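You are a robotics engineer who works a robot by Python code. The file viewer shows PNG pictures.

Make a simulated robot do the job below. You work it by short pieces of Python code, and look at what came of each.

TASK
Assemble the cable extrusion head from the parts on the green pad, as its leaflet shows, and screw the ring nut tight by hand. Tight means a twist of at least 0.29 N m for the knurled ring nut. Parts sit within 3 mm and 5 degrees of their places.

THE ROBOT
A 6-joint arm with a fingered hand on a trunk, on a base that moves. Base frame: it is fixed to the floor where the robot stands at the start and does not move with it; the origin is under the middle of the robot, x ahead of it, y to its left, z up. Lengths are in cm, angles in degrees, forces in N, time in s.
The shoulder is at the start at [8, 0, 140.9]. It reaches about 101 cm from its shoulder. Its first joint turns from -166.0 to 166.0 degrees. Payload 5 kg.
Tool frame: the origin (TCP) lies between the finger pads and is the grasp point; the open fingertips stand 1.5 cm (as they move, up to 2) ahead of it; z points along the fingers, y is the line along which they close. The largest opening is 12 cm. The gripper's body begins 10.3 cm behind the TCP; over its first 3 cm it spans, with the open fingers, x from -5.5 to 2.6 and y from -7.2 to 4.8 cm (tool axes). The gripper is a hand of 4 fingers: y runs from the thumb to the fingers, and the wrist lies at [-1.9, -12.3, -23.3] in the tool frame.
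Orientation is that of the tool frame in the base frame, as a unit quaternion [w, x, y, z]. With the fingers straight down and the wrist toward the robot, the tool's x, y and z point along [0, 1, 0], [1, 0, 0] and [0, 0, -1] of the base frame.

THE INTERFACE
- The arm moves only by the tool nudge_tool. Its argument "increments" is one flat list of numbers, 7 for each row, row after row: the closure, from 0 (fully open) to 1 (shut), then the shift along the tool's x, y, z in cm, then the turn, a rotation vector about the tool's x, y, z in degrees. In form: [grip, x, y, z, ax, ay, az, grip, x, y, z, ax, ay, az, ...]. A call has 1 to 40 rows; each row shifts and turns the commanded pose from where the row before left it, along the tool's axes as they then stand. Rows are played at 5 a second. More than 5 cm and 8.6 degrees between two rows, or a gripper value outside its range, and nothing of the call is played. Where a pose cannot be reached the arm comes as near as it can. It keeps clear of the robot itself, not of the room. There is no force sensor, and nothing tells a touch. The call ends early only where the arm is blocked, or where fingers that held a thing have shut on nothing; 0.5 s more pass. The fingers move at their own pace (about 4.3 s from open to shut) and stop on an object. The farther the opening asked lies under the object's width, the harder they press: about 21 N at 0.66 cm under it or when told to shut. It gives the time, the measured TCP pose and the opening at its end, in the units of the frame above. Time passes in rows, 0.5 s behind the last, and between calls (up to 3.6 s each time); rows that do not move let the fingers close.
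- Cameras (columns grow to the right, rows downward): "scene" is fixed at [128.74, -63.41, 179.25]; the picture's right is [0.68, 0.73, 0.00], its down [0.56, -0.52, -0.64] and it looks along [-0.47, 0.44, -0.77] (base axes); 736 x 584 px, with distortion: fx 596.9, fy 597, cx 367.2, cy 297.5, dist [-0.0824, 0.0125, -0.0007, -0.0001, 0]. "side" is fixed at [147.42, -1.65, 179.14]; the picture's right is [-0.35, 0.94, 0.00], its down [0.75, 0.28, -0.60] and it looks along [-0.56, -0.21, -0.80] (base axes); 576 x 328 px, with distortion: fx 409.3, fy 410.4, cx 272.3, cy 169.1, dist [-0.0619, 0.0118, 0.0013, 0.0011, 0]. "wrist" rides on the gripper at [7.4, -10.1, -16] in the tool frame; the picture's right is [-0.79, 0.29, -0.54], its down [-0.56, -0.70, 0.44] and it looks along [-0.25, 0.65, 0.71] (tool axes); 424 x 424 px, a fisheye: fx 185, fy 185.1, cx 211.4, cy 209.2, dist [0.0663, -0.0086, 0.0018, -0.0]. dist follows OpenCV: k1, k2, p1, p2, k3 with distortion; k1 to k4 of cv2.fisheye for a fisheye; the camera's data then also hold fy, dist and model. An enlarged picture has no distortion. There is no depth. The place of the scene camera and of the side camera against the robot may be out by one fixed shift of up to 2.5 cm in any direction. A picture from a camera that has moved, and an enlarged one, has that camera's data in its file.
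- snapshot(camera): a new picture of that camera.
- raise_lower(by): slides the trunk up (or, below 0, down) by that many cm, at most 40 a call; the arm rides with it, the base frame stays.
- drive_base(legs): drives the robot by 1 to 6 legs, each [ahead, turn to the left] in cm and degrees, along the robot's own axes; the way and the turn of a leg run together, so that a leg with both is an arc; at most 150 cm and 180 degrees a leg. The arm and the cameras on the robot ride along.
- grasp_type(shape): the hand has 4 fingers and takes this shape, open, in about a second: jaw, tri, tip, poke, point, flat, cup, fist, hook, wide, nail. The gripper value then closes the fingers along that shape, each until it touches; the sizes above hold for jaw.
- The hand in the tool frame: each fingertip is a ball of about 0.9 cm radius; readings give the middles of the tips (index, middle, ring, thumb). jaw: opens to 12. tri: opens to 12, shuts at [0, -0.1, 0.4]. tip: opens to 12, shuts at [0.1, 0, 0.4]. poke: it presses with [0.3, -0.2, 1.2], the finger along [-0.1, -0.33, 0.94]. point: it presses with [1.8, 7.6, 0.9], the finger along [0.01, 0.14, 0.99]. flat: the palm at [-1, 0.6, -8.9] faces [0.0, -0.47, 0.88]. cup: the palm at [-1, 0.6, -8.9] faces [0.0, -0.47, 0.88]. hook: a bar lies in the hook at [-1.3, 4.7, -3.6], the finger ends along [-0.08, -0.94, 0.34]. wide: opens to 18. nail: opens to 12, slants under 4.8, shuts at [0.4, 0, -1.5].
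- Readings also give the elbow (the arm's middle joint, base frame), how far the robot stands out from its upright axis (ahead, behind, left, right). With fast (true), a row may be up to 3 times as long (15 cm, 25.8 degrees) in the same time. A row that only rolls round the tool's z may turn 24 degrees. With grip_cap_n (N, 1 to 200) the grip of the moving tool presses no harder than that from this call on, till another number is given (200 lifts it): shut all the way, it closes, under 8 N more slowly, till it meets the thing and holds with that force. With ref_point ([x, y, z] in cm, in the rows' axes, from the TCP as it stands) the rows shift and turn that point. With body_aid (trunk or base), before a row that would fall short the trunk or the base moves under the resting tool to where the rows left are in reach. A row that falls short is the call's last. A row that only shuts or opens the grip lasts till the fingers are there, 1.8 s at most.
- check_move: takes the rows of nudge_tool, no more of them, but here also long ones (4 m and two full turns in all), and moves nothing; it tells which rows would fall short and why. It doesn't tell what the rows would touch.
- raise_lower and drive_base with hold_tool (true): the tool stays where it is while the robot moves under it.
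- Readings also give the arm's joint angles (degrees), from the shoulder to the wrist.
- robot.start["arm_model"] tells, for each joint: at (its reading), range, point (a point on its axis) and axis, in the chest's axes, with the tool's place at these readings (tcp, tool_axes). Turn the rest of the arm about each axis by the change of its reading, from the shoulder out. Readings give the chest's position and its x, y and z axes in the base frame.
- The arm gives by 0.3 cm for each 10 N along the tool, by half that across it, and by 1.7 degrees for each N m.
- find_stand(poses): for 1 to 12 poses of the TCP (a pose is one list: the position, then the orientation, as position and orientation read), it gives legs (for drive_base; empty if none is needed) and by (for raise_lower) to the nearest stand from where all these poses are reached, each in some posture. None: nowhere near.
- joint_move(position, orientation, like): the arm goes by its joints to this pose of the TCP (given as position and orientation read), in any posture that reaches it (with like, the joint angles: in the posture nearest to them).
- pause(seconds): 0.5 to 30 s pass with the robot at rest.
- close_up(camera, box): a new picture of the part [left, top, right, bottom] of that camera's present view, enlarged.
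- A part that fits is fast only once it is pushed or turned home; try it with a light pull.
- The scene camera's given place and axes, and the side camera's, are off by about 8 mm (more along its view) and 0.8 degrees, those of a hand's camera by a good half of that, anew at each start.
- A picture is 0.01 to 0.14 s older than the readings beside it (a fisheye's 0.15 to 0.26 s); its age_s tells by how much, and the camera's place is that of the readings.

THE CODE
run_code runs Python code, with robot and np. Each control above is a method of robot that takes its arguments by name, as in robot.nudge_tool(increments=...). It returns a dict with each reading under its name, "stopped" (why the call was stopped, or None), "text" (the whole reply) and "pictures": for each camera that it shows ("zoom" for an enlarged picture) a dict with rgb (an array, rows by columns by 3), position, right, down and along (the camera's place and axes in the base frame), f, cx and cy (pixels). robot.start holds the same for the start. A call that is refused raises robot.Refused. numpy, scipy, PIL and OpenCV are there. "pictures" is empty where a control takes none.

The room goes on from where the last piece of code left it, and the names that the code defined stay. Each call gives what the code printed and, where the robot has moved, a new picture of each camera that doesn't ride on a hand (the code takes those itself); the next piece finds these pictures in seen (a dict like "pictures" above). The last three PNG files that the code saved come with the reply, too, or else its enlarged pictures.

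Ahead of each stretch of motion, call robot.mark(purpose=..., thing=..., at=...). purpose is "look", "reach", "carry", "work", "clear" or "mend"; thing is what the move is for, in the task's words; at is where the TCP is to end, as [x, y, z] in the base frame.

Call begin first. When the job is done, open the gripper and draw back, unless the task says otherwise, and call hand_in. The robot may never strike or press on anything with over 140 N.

Request:
begin()

```text
The code runs in /workdir/runs/start0.
clock: 0.0
position: [66.23, 27.06, 114.77]
orientation: [-0.001, 0.707, 0.708, 0.0]
grip_width: 11.96
shape: jaw
fingertips: [[0.76, 6.76, 0.41], [-1.4, 6.97, 0.48], [-3.52, 6.91, 0.03], [0.06, -6.94, 0.2]]
joint angles: [-28.7, 40.8, 0.0, 104.0, -18.0, -110.4, 17.2]
elbow: [33.95, 14.07, 112.45]
trunk travel left (down, up): [-68.8, 15.2]
robot x, y, heading: [0.05, -0.33, 0.4]
stands out: [75.3, 29.6, 36.2, 33.8]
chest position: [0.04, 0.03, 140.9]
chest axes: [[1.0, 0.0, -0.0001], [0.0, 1.0, -0.0001], [0.0001, 0.0001, 1.0]]
at 0 s; pictures: scene, side
```

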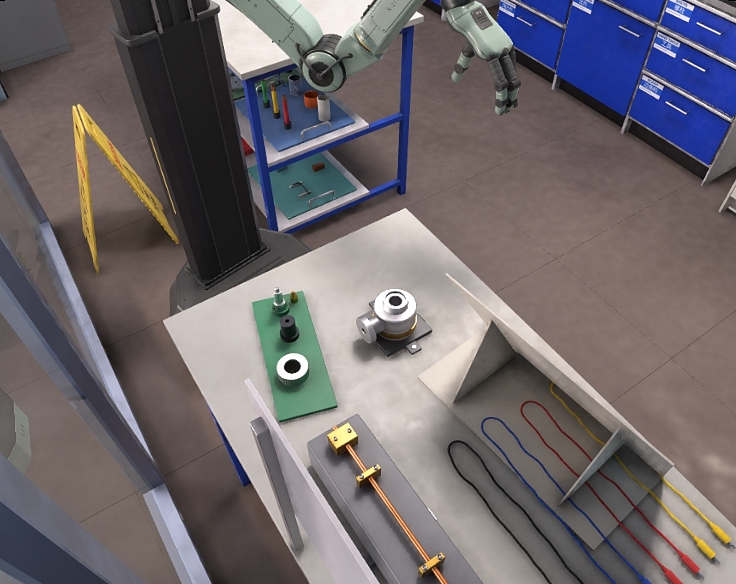

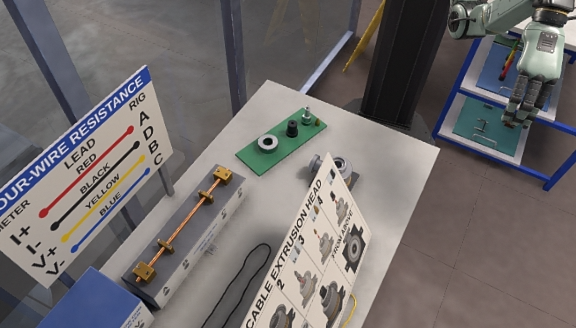

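```python
from PIL import Image
import cv2
print(robot.start.keys())
print(robot.start['arm_model'])
print(robot.start['text'])
def save(p,name):
    Image.fromarray(p['rgb']).save(name)
r=robot.close_up(camera='side',box=[230,140,400,328]); print(r['text']); save(r['pictures']['zoom'],'leaf.png')
r=robot.close_up(camera='scene',box=[240,270,350,400]); save(r['pictures']['zoom'],'parts.png'); print({k:v for k,v in r['pictures']['zoom'].items() if k!='rgb'})
r=robot.close_up(camera='scene',box=[340,270,450,370]); save(r['pictures']['zoom'],'body.png')
```

```text
dict_keys(['stopped', 'text', 'clock', 'position', 'orientation', 'grip_width', 'shape', 'fingertips', 'joint angles', 'elbow', 'trunk travel left (down, up)', 'robot x, y, heading', 'stands out', 'chest position', 'chest axes', 'pictures', 'arm_model'])
{'at': [-28.72, 40.83, 0.0, 104.02, -17.96, -110.45, 17.19], 'range': [[-164.0, 164.0], [-66.0, 124.0], [0.0, 0.0], [2.0, 147.0], [-164.0, 164.0], [-115.0, 115.0], [-172.0, 172.0]], 'point': [[7.99, -0.01, 10.51], [7.99, -0.01, 0.01], [14.99, 3.82, -9.23], [33.9, 14.19, -28.26], [42.17, 18.72, -21.59], [53.83, 25.11, -2.69], [58.05, 25.11, -8.28]], 'axis': [[0.0001, 0.0001, -1.0], [0.4805, -0.877, 0.0], [0.0, 0.0, 0.0], [0.4805, -0.877, 0.0], [0.5047, 0.2765, 0.8178], [0.236, -0.9554, 0.1774], [0.6018, 0.0003, -0.7987]], 'slides': [False, False, False, False, False, False, False], 'tcp': [66.12, 27.06, -25.99], 'tool_axes': [[0.0001, 1.0, 0.0005], [1.0, -0.0001, -0.0001], [-0.0001, 0.0005, -1.0]]}
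clock: 0.0
position: [66.23, 27.06, 114.77]
orientation: [-0.001, 0.707, 0.708, 0.0]
grip_width: 11.96
shape: jaw
fingertips: [[0.76, 6.76, 0.41], [-1.4, 6.97, 0.48], [-3.52, 6.91, 0.03], [0.06, -6.94, 0.2]]
joint angles: [-28.7, 40.8, 0.0, 104.0, -18.0, -110.4, 17.2]
elbow: [33.95, 14.07, 112.45]
trunk travel left (down, up): [-68.8, 15.2]
robot x, y, heading: [0.05, -0.33, 0.4]
stands out: [75.3, 29.6, 36.2, 33.8]
chest position: [0.04, 0.03, 140.9]
chest axes: [[1.0, 0.0, -0.0001], [0.0, 1.0, -0.0001], [0.0001, 0.0001, 1.0]]
1.72 times; it has an f, cx and cy of its own
{'position': array([128.74, -63.41, 179.25]), 'right': array([0.6802, 0.7331, 0.    ]), 'down': array([ 0.5631, -0.5224, -0.6403]), 'along': array([-0.4694,  0.4355, -0.7681]), 'f': 2659.2, 'cx': 691.3, 'cy': 122.7, 'age_s': 0.066}
at 0 s; pictures: leaf.png, parts.png, body.png
```

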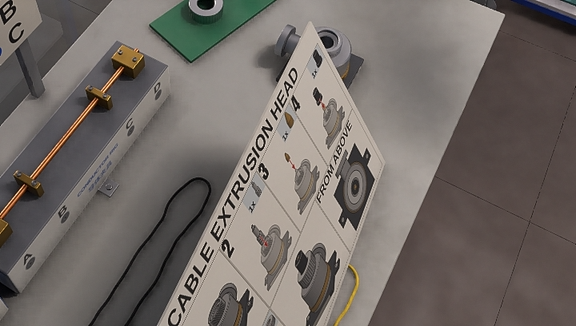

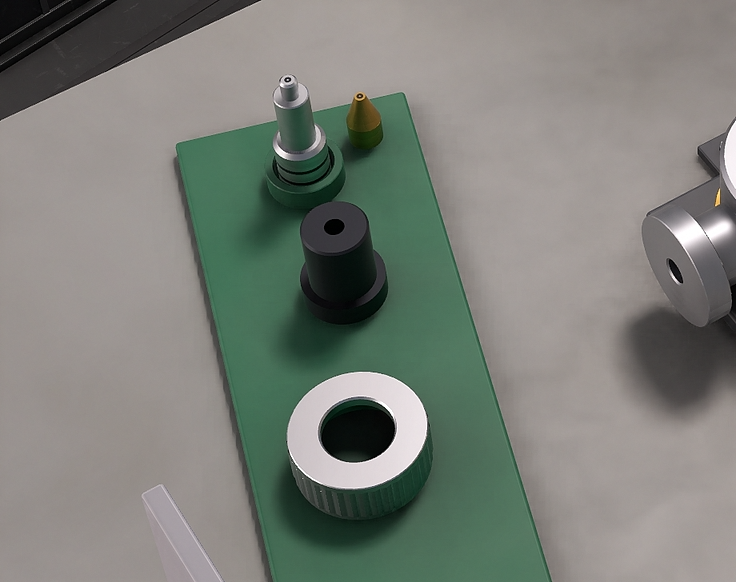

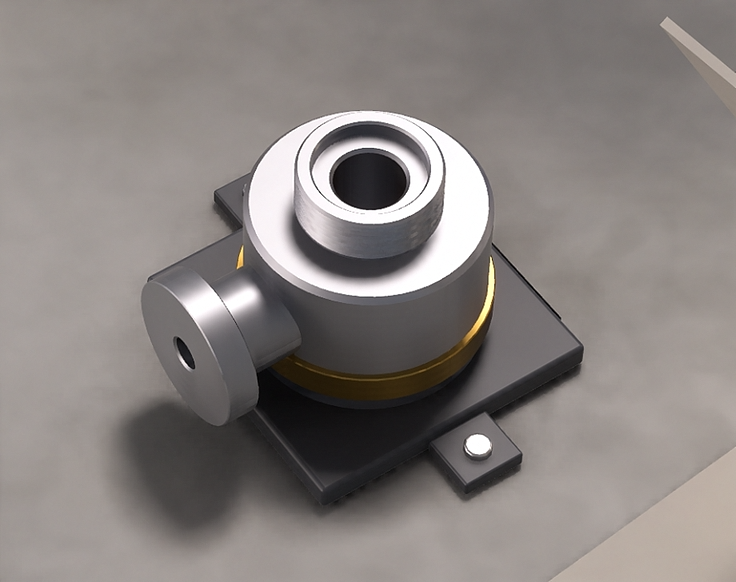

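```python
r=robot.snapshot(camera='wrist'); print(r['text']); w0=r['pictures']['wrist']; print({k:v for k,v in w0.items() if k!='rgb'})
Image.fromarray(w0['rgb']).resize((848,848),Image.LANCZOS).save('w.png')
r=robot.close_up(camera='side',box=[280,160,380,245]); a=r['pictures']['zoom']; print(r['text']); Image.fromarray(a['rgb']).resize((1152,656),Image.LANCZOS).save('l1.png')
r=robot.close_up(camera='side',box=[245,240,370,328]); b=r['pictures']['zoom']; print(r['text']); Image.fromarray(b['rgb']).resize((1152,656),Image.LANCZOS).save('l2.png')
```

```text
taken
{'position': array([ 56.18,  34.29, 130.86]), 'right': array([ 0.2867, -0.7895,  0.5427]), 'down': array([-0.7012, -0.5589, -0.4426]), 'along': array([ 0.6527, -0.2537, -0.7138]), 'f': 185.0, 'cx': 211.4, 'cy': 209.2, 'fy': 185.1, 'dist': array([ 0.0663, -0.0086,  0.0018, -0.    ]), 'model': 'fisheye', 'age_s': 0.161}
3.83 times; it has an f, cx and cy of its own
3.66 times; it has an f, cx and cy of its own
at 0 s; pictures: w.png, l1.png, l2.png
```

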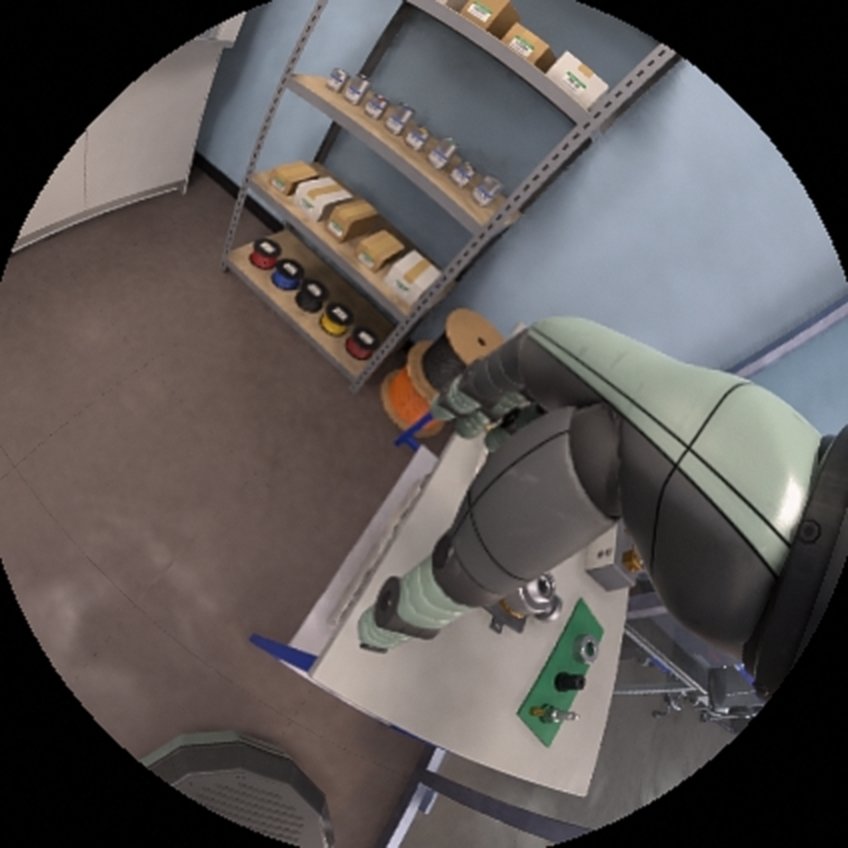

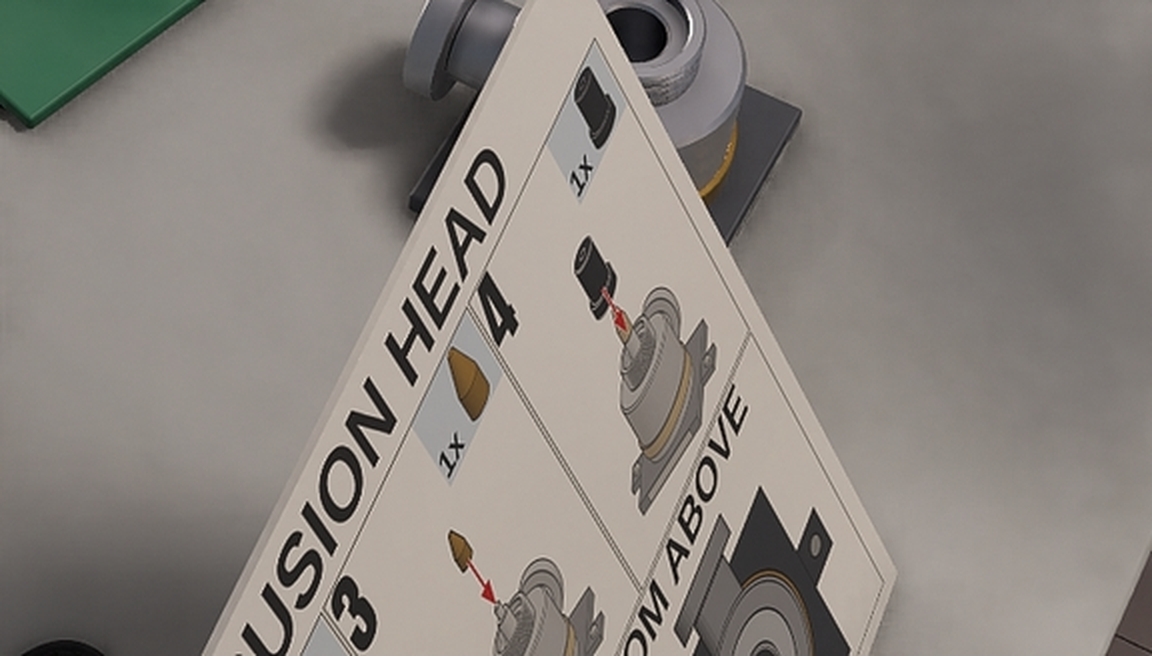

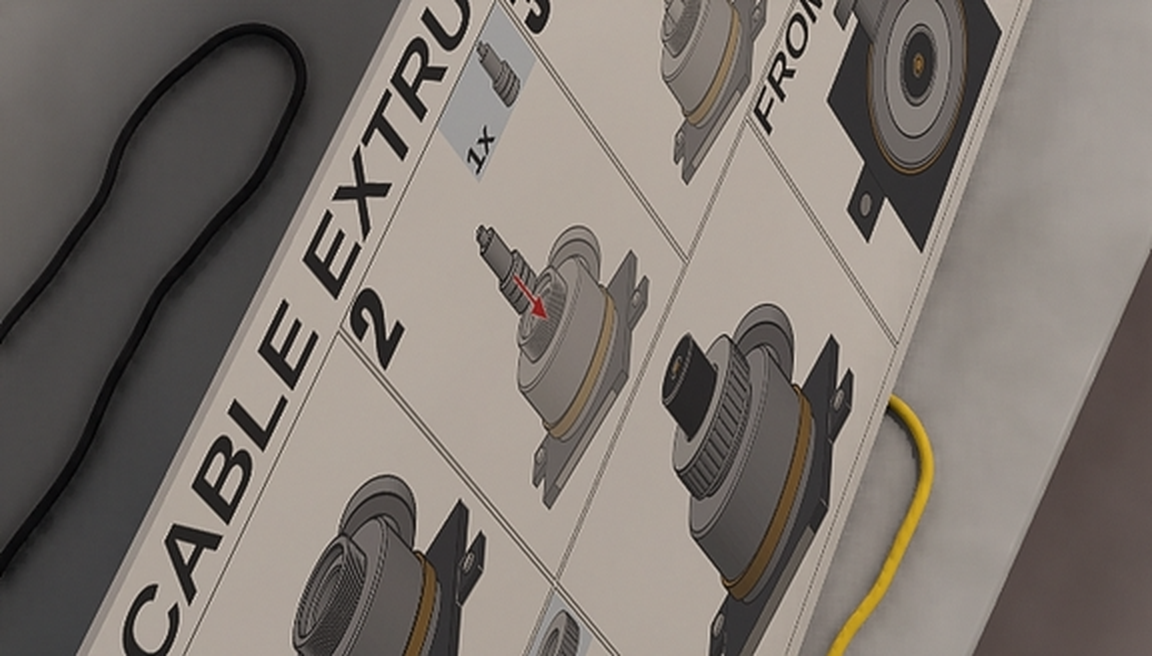

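```python
r=robot.close_up(camera='wrist',box=[130,200,270,340]); a=r['pictures']['zoom']; print(r['text']); Image.fromarray(a['rgb']).resize((848,848),Image.LANCZOS).save('l1.png')
r=robot.close_up(camera='side',box=[245,95,340,165]); sz=r['pictures']['zoom']; print(r['text'],{k:v for k,v in sz.items() if k!='rgb'}); Image.fromarray(sz['rgb']).resize((1152,656),Image.LANCZOS).save('l2.png')
r=robot.close_up(camera='wrist',box=[235,275,325,385]); wz=r['pictures']['zoom']; print(r['text'],{k:v for k,v in wz.items() if k!='rgb'}); Image.fromarray(wz['rgb']).resize((848,848),Image.LANCZOS).save('l3.png')
```

```text
2.47 times; it has an f, cx and cy of its own
4.65 times; it has an f, cx and cy of its own {'position': array([147.42,  -1.65, 179.14]), 'right': array([-0.3503,  0.9366,  0.    ]), 'down': array([ 0.7477,  0.2797, -0.6022]), 'along': array([-0.5641, -0.211 , -0.7983]), 'f': 1903.5, 'cx': 193.7, 'cy': 345.3, 'age_s': 0.097}
2.03 times; it has an f, cx and cy of its own {'position': array([ 56.18,  34.29, 130.86]), 'right': array([ 0.2867, -0.7895,  0.5427]), 'down': array([-0.7012, -0.5589, -0.4426]), 'along': array([ 0.6527, -0.2537, -0.7138]), 'f': 374.9, 'cx': 5.2, 'cy': -138.9, 'age_s': 0.161}
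at 0 s; pictures: l1.png, l2.png, l3.png
```

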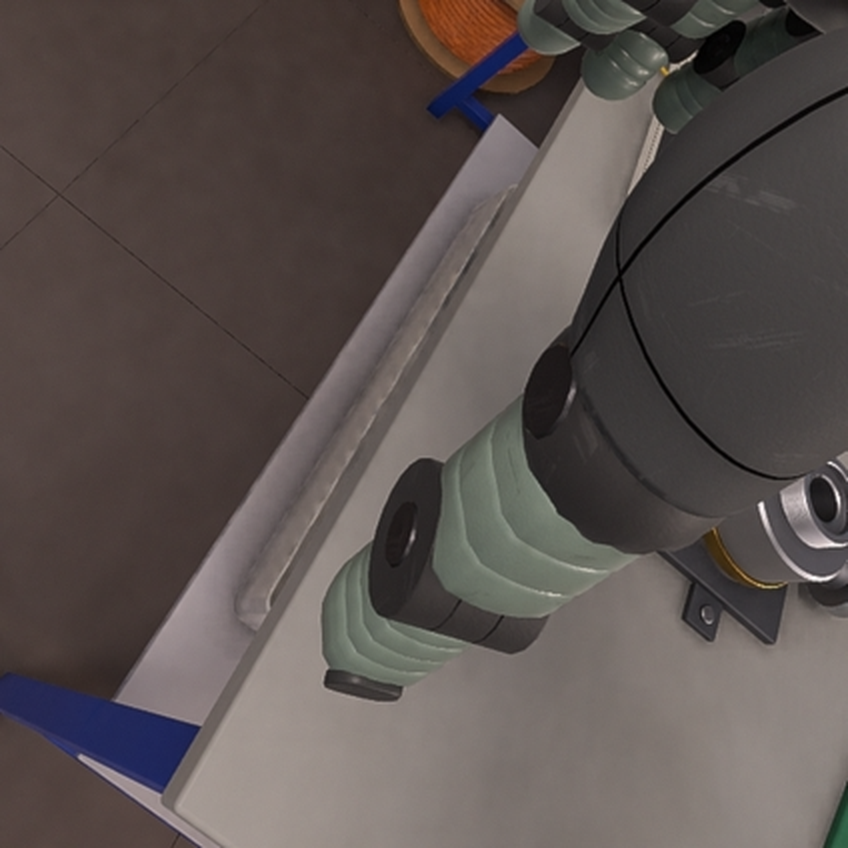

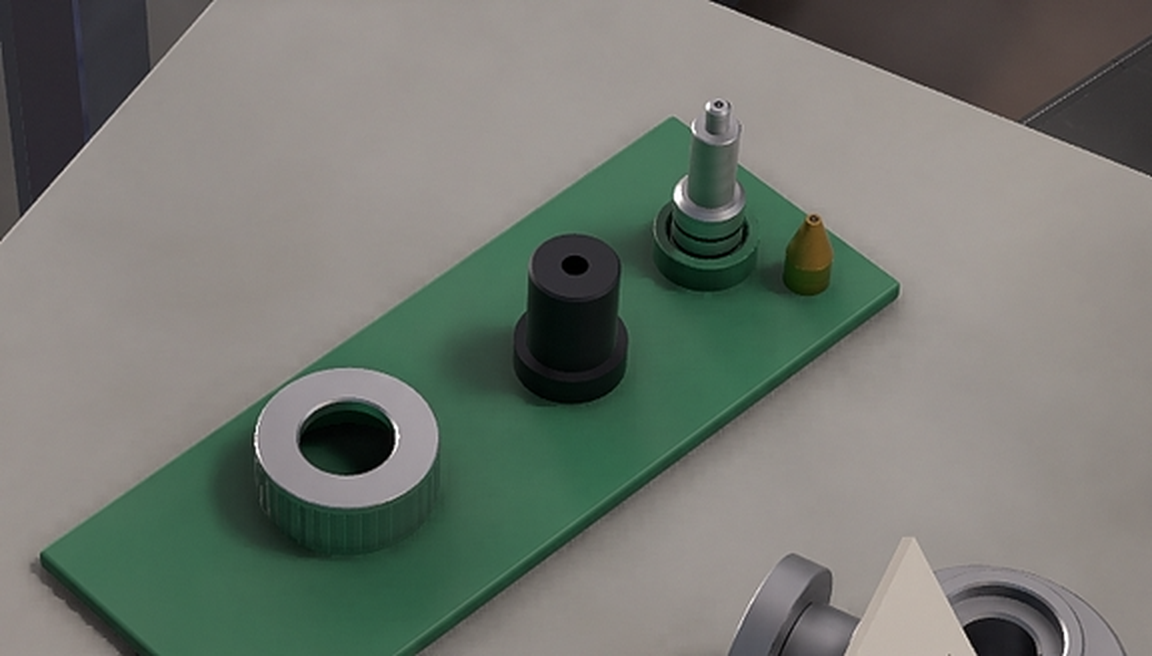

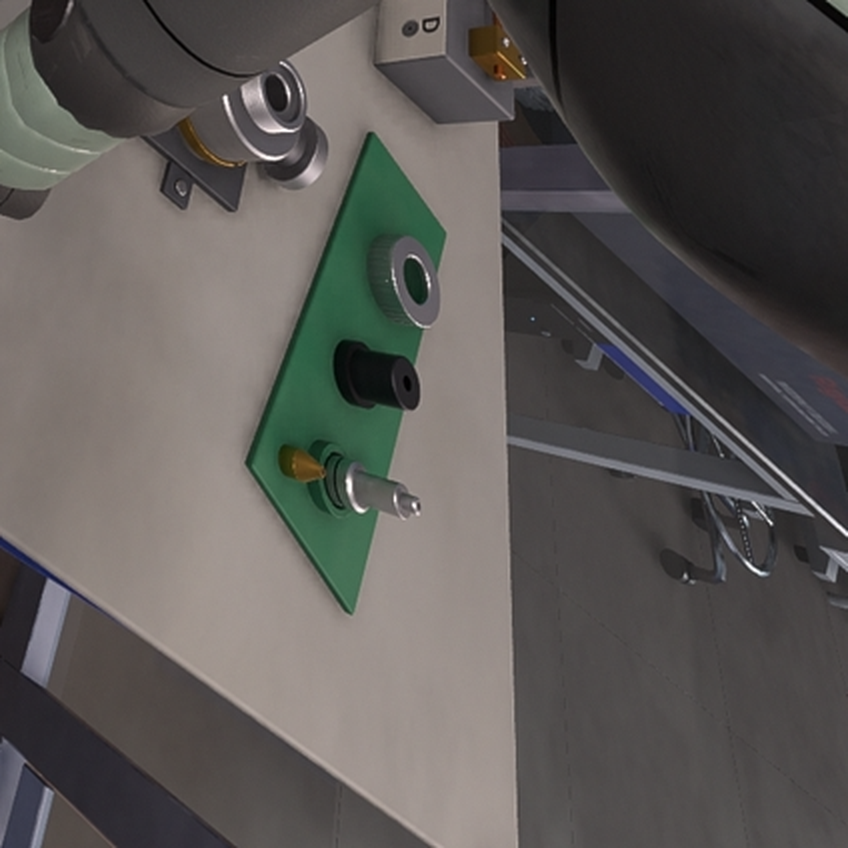

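```python
from scipy.spatial.transform import Rotation as Rot
from scipy.optimize import least_squares
np.set_printoptions(precision=2,suppress=True,linewidth=150)
def ray(p,u,v):
    d=p['along']+p['right']*(u-p['cx'])/p['f']+p['down']*(v-p['cy'])/p['f']
    return np.array(p['position'],float),d/np.linalg.norm(d)
def proj(p,X):
    X=np.asarray(X,float)-p['position']
    z=X@p['along']
    return np.stack([p['cx']+p['f']*(X@p['right'])/z,p['cy']+p['f']*(X@p['down'])/z],-1)
def tri(rays):
    A=np.zeros((3,3));b=np.zeros(3)
    for o,d in rays:
        M=np.eye(3)-np.outer(d,d);A+=M;b+=M@o
    X=np.linalg.solve(A,b)
    return X,[round(float(np.linalg.norm(np.cross(X-o,d))),2) for o,d in rays]
def zoom(cam,box):
    return robot.close_up(camera=cam,box=[float(x) for x in box])['pictures']['zoom']
cz=zoom('scene',[240,270,350,400])
pts={'coretop':((288,79),(719,104),(418,507)),
'tiptop':((360,96),(814,218),(324,471)),
'dietop':((334,227),(575,265),(407,384)),
'nuttop':((357,429),(348,436),(416,280)),
'padNR':((404,93),(899,286),(247,462)),
'padNL':((177,144),(672,117),(352,613))}
for k,(a,b,c) in pts.items():
    R=[ray(cz,*a),ray(sz,b[0]/2-.25,b[1]/2-.25),ray(wz,c[0]/2-.25,c[1]/2-.25)]
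    print(k,tri(R),tri(R[:2]),tri([R[0],R[2]]),tri(R[1:]))
a=zoom('scene',[420,20,542,117]); save(a,'h1.png'); hz1=a
a=zoom('side',[480,75,576,130]); Image.fromarray(a['rgb']).resize((1152,656),Image.LANCZOS).save('h2.png'); hz2=a
```

```text
coretop (array([ 59.48, -23.67,  90.45]), [0.96, 1.03, 0.14]) (array([ 58.89, -23.6 ,  89.83]), [0.97, 0.97]) (array([ 59.85, -24.21,  89.95]), [0.26, 0.26]) (array([ 59.39, -22.95,  91.31]), [0.3, 0.3])
tiptop (array([ 59.52, -20.1 ,  86.49]), [0.98, 1.04, 0.15]) (array([ 58.83, -19.97,  85.72]), [0.98, 0.98]) (array([ 59.89, -20.66,  85.95]), [0.25, 0.25]) (array([ 59.46, -19.35,  87.45]), [0.24, 0.24])
dietop (array([ 65.8 , -26.4 ,  88.13]), [0.97, 0.99, 0.11]) (array([ 65.34, -26.34,  87.55]), [0.96, 0.96]) (array([ 66.21, -26.93,  87.65]), [0.29, 0.29]) (array([ 65.61, -25.71,  88.94]), [0.23, 0.23])
nuttop (array([ 73.34, -31.42,  85.8 ]), [0.95, 0.96, 0.09]) (array([ 73.02, -31.39,  85.33]), [0.94, 0.94]) (array([ 73.78, -31.93,  85.36]), [0.3, 0.3]) (array([ 73.05, -30.76,  86.56]), [0.2, 0.2])
padNR (array([ 58.5 , -16.99,  83.23]), [0.91, 1.03, 0.2]) (array([ 57.9 , -16.91,  82.64]), [0.94, 0.94]) (array([ 58.84, -17.46,  82.63]), [0.15, 0.15]) (array([ 58.47, -16.3 ,  84.2 ]), [0.33, 0.33])
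padNL (array([ 53.65, -26.79,  83.36]), [1.01, 1.12, 0.16]) (array([ 52.97, -26.73,  82.66]), [1.04, 1.04]) (array([ 54.  , -27.32,  82.76]), [0.26, 0.26]) (array([ 53.67, -25.97,  84.37]), [0.34, 0.34])
at 0 s; pictures: h1.png, h2.png
```

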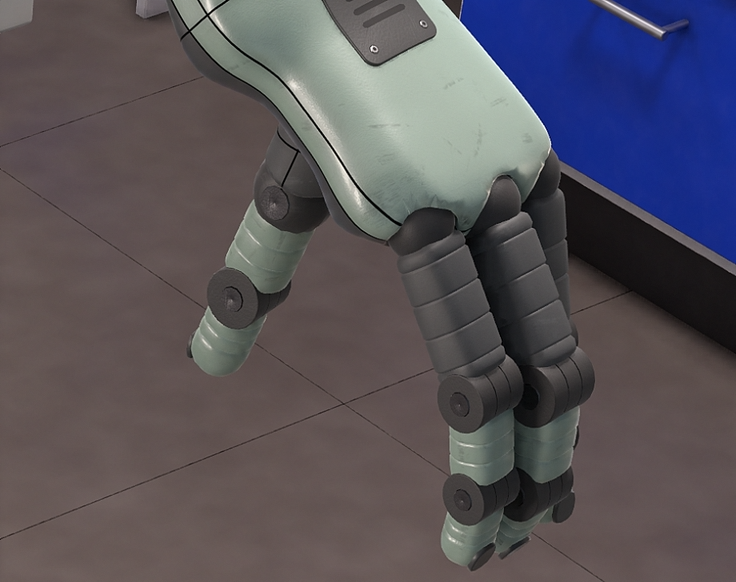

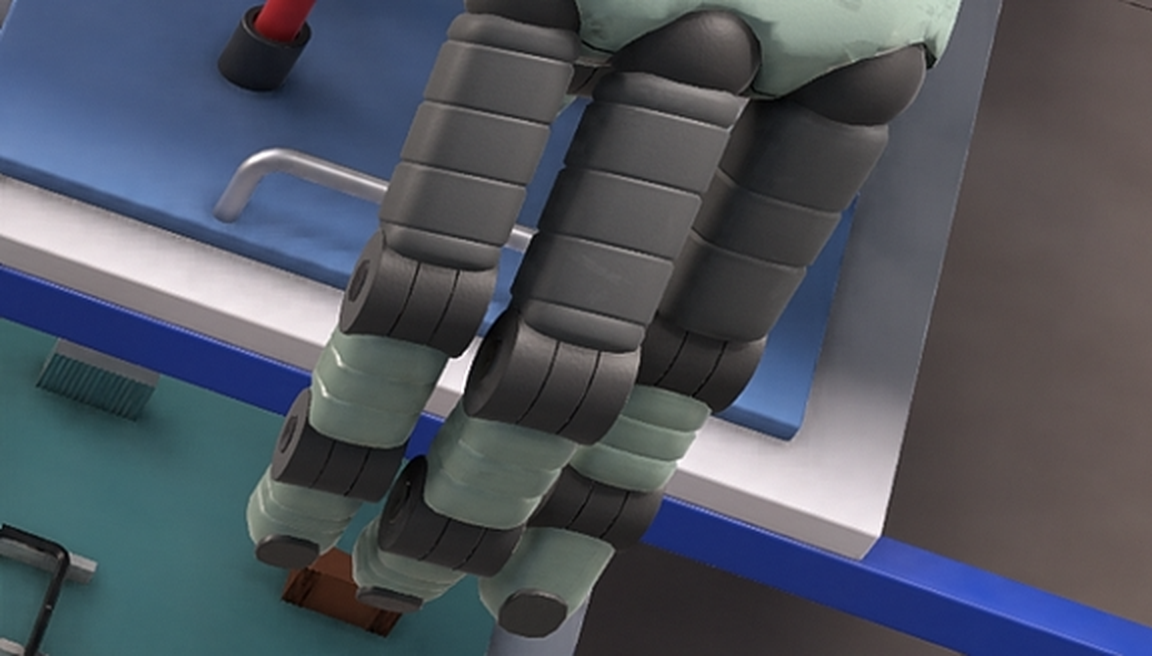

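```python
from PIL import ImageDraw
def show(p,name,s=1,marks=None,curves=None,crop=None,gamma=1.0):
    im=p['rgb']
    if gamma!=1: im=(255*(im/255.)**gamma).astype(np.uint8)
    x0=y0=0
    if crop is not None:
        x0,y0,x1,y1=[int(c) for c in crop]; x0=max(x0,0);y0=max(y0,0); im=im[y0:y1,x0:x1]
    I=Image.fromarray(im).resize((int(im.shape[1]*s),int(im.shape[0]*s)),Image.BICUBIC)
    D=ImageDraw.Draw(I)
    T=lambda u,v:((u-x0+.5)*s-.5,(v-y0+.5)*s-.5)
    for m in (marks if marks is not None else []):
        u,v=T(m[0],m[1]); r_=m[2]*s if len(m)>2 else 3
        D.ellipse([u-r_,v-r_,u+r_,v+r_],outline=(255,0,0)); D.point((u,v),fill=(255,0,0))
    for c in (curves or []):
        for u,v in c:
            D.point(T(u,v),fill=(255,0,0))
    I.save(name); return I
Z={}
Z['c_core']=zoom('scene',[225,262,347,359]); Z['c_nut']=zoom('scene',[240,328,362,425]); Z['c_body']=zoom('scene',[332,268,454,365])
for k in Z: print(k,Z[k]['f'],Z[k]['cx'],Z[k]['cy']); show(Z[k],k+'.png',2,gamma=0.7)
```

```text
c_core 3565.9 855.3 212.9
c_nut 3547.2 764.2 -181.3
c_body 3575.4 212.5 176.9
at 0 s; pictures: c_core.png, c_nut.png, c_body.png
```

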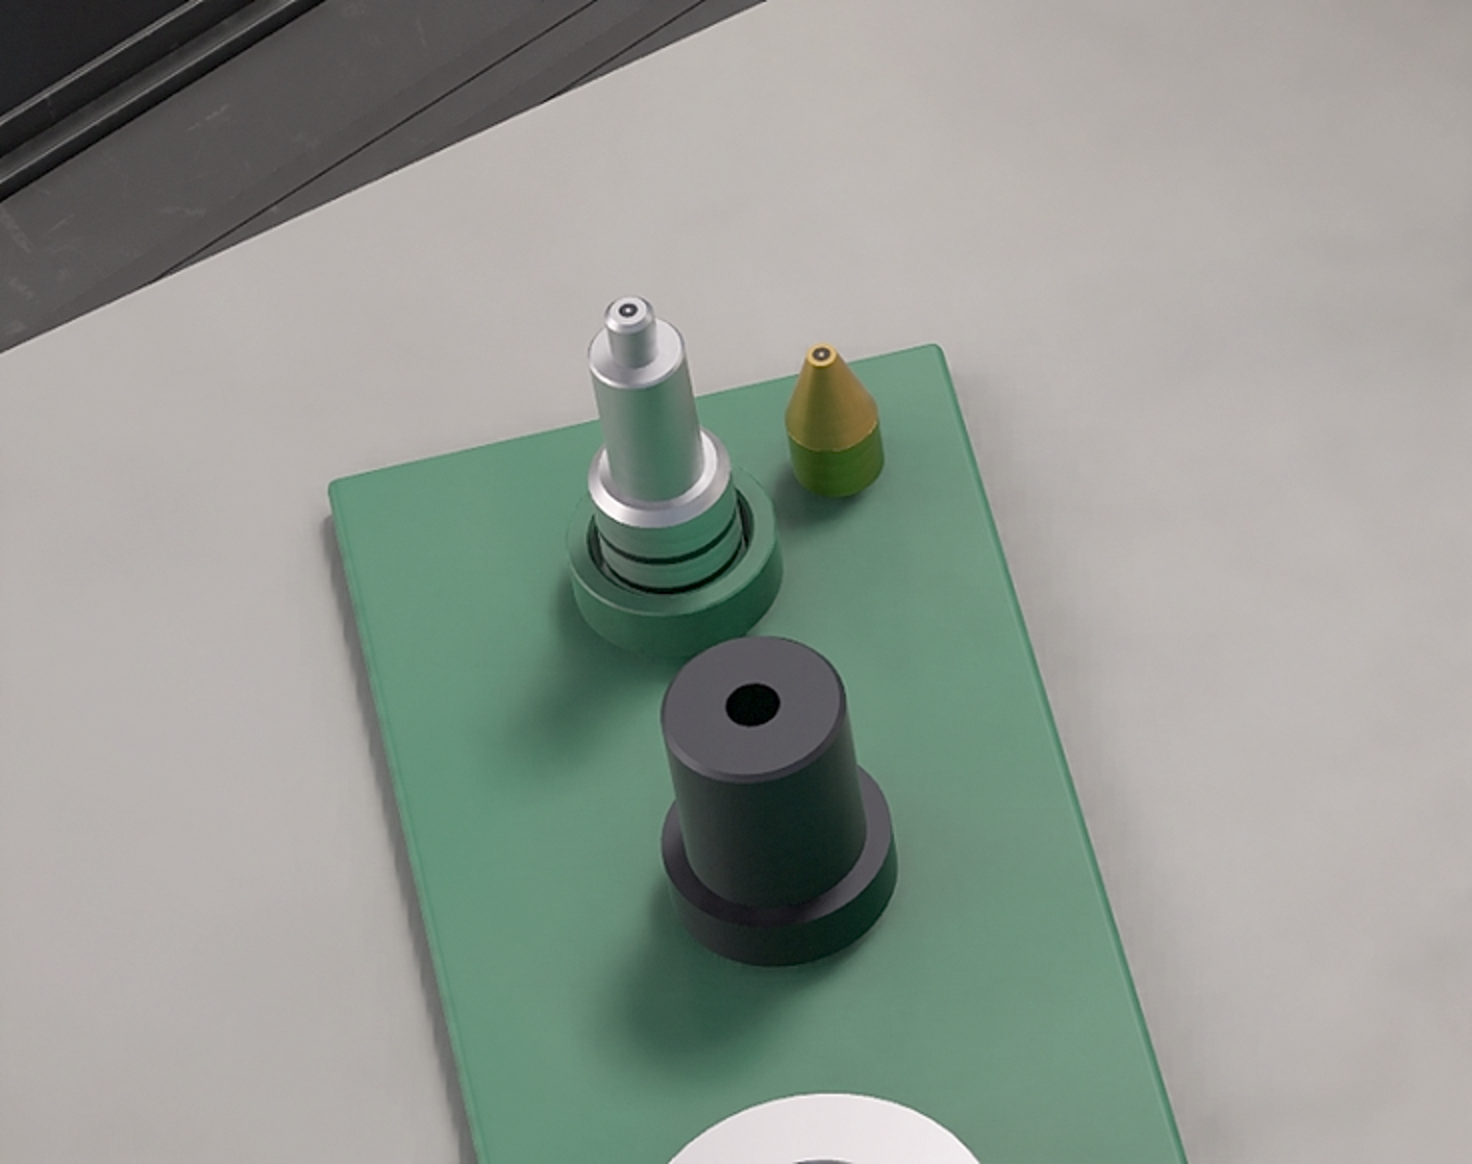

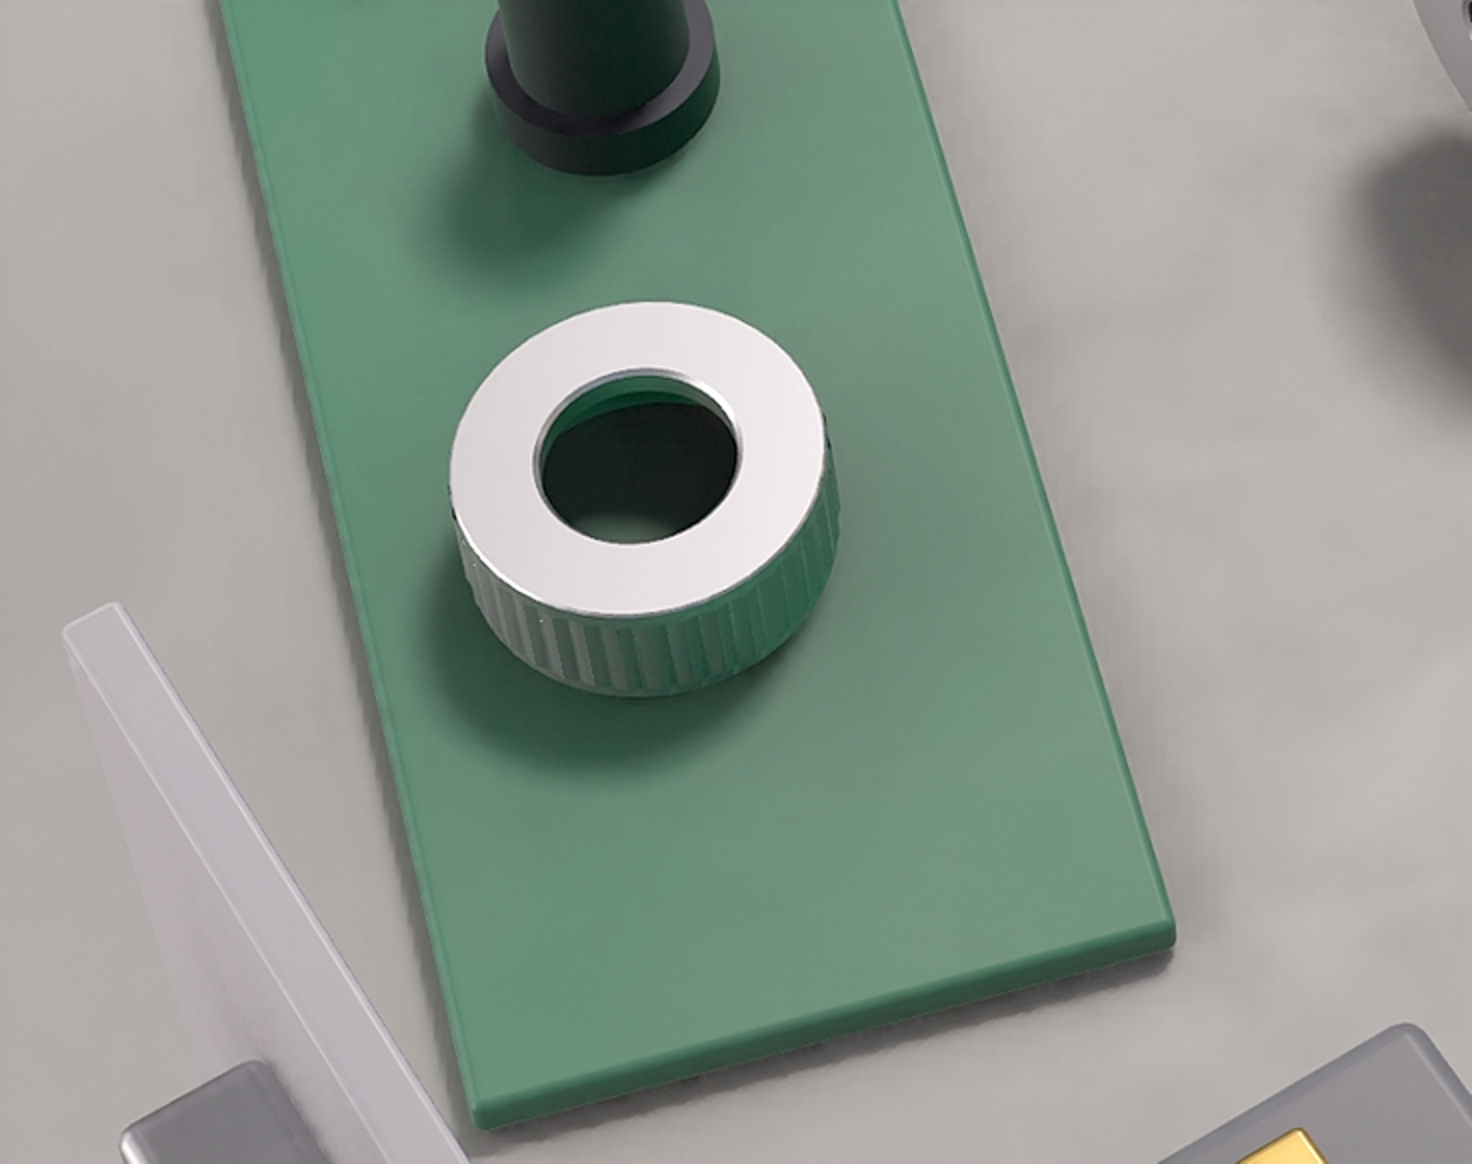

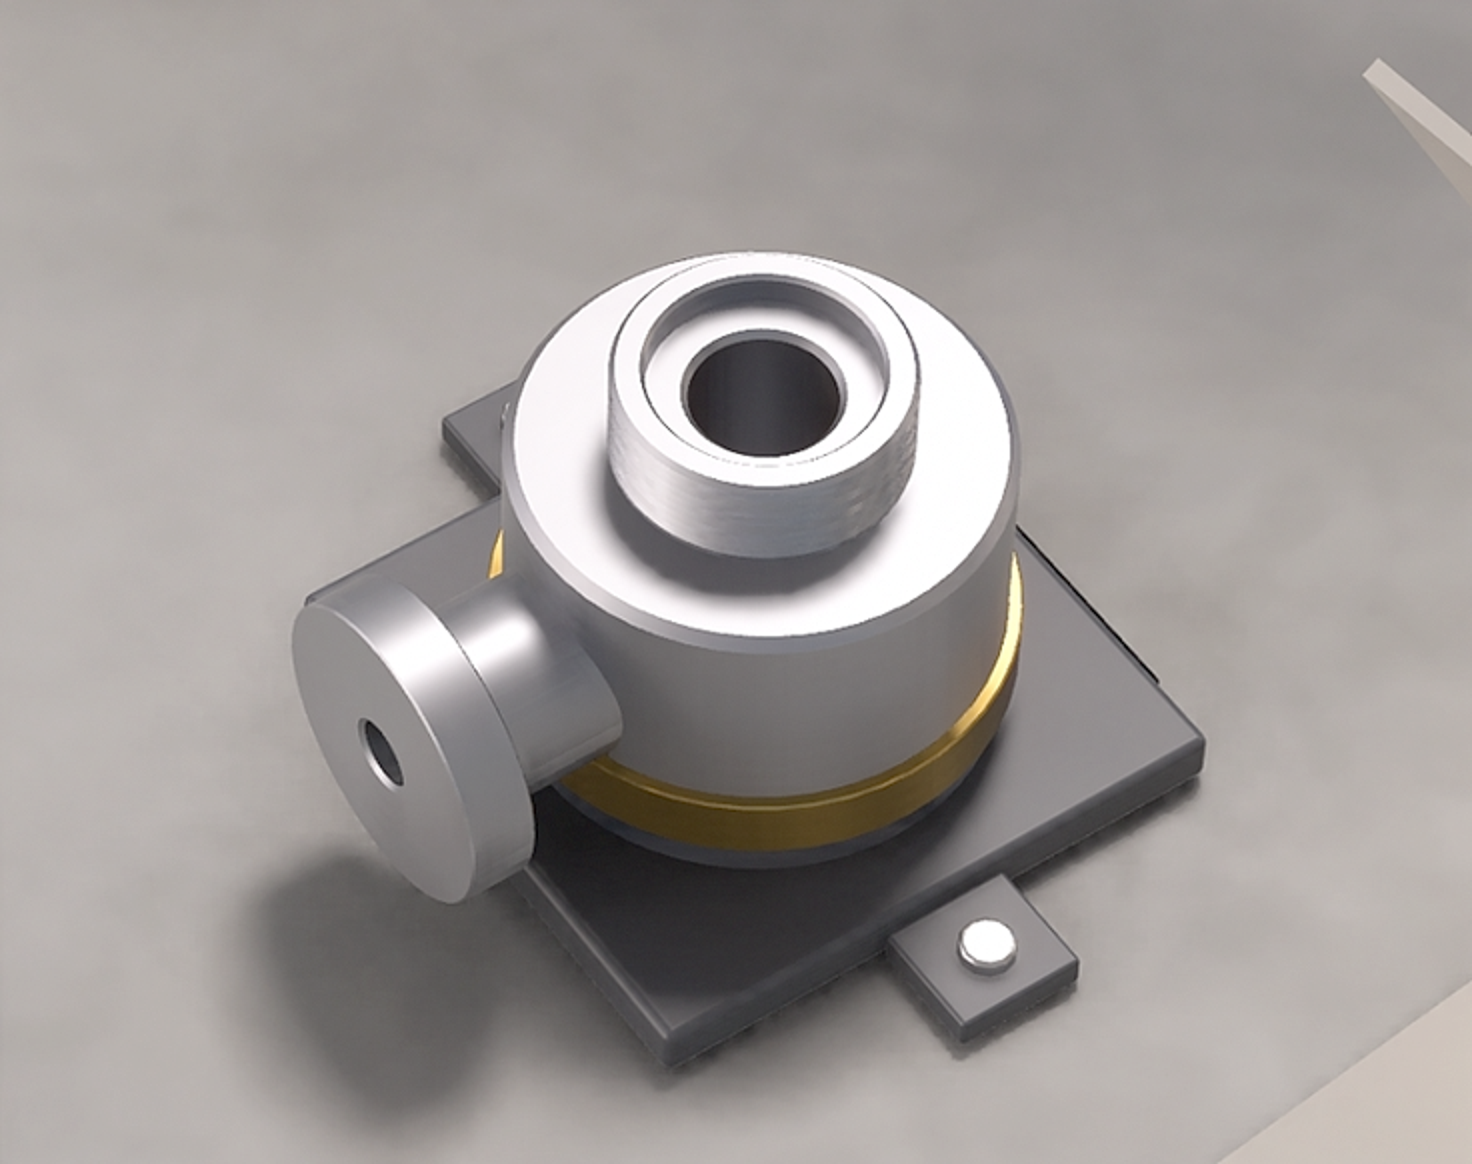

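```python
Z['s_core']=zoom('side',[250,96,346,150]); Z['s_nut']=zoom('side',[226,125,322,179]); Z['s_body']=zoom('side',[288,143,384,197])
for k in ['s_core','s_nut','s_body']: print(k,Z[k]['f'],Z[k]['cx'],Z[k]['cy']); show(Z[k],k+'.png',2,gamma=0.7)
```

```text
s_core 2446.2 133.7 438.9
s_nut 2452.9 277.8 265.5
s_body 2443.8 -93.6 158.1
at 0 s; pictures: s_core.png, s_nut.png, s_body.png
```

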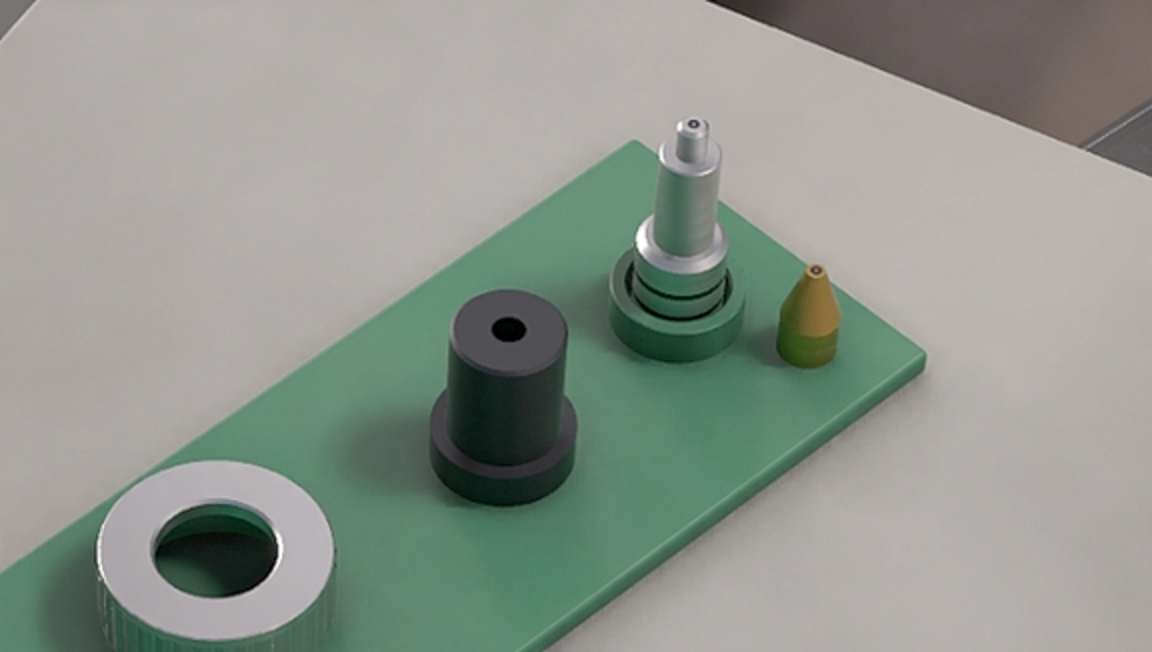

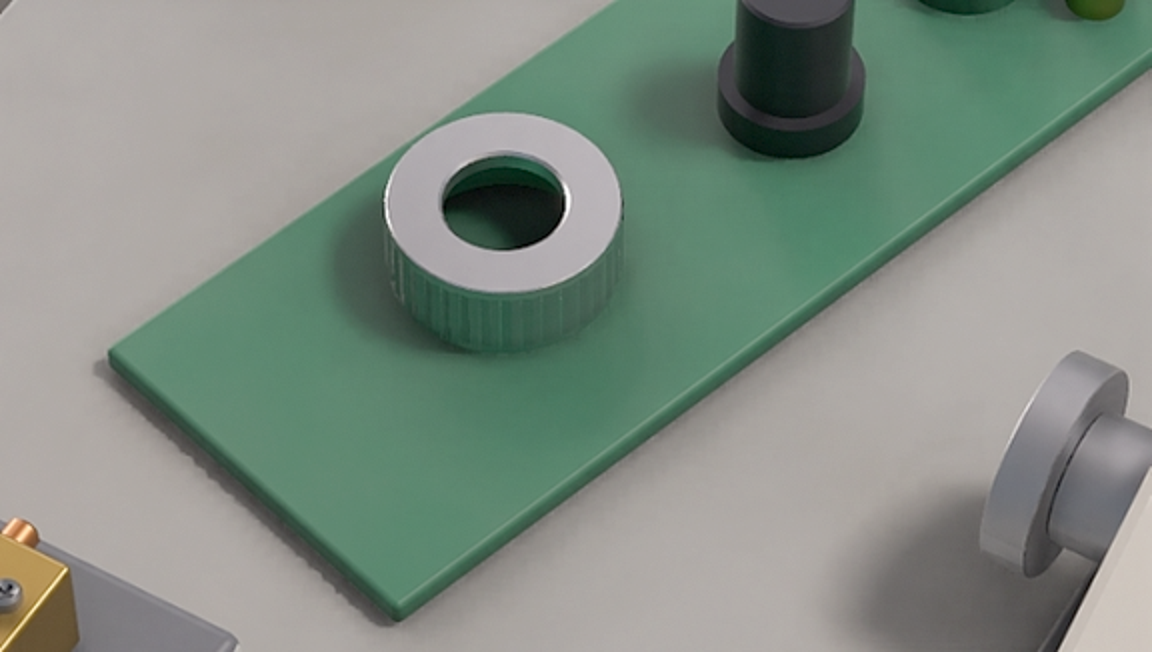

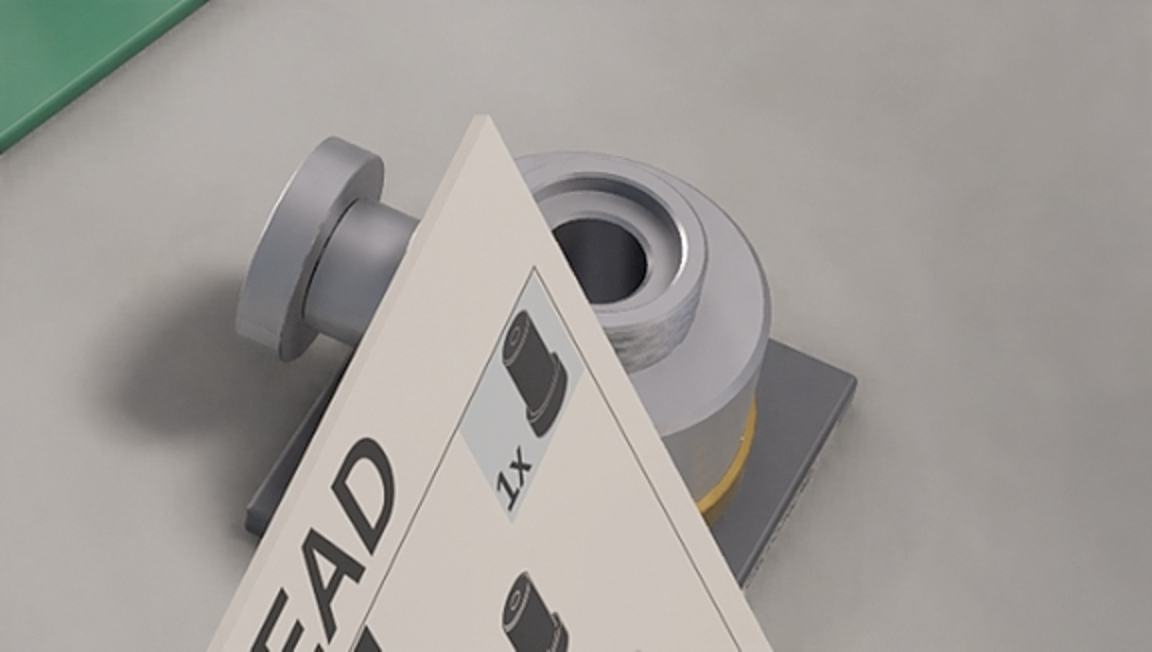

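```python
Z['w_core']=zoom('wrist',[257,335,297,375]); Z['w_nut']=zoom('wrist',[272,297,312,337]); Z['w_body']=zoom('wrist',[242,279,284,321])
for k in ['w_core','w_nut','w_body']: print(k,Z[k]['f'],Z[k]['cx'],Z[k]['cy']); show(Z[k],k+'.png',2,gamma=0.7)
```

```text
w_core 913.8 -216.7 -726.0
w_nut 1179.7 -409.7 -615.5
w_body 1368.8 -220.4 -541.0
at 0 s; pictures: w_core.png, w_nut.png, w_body.png
```

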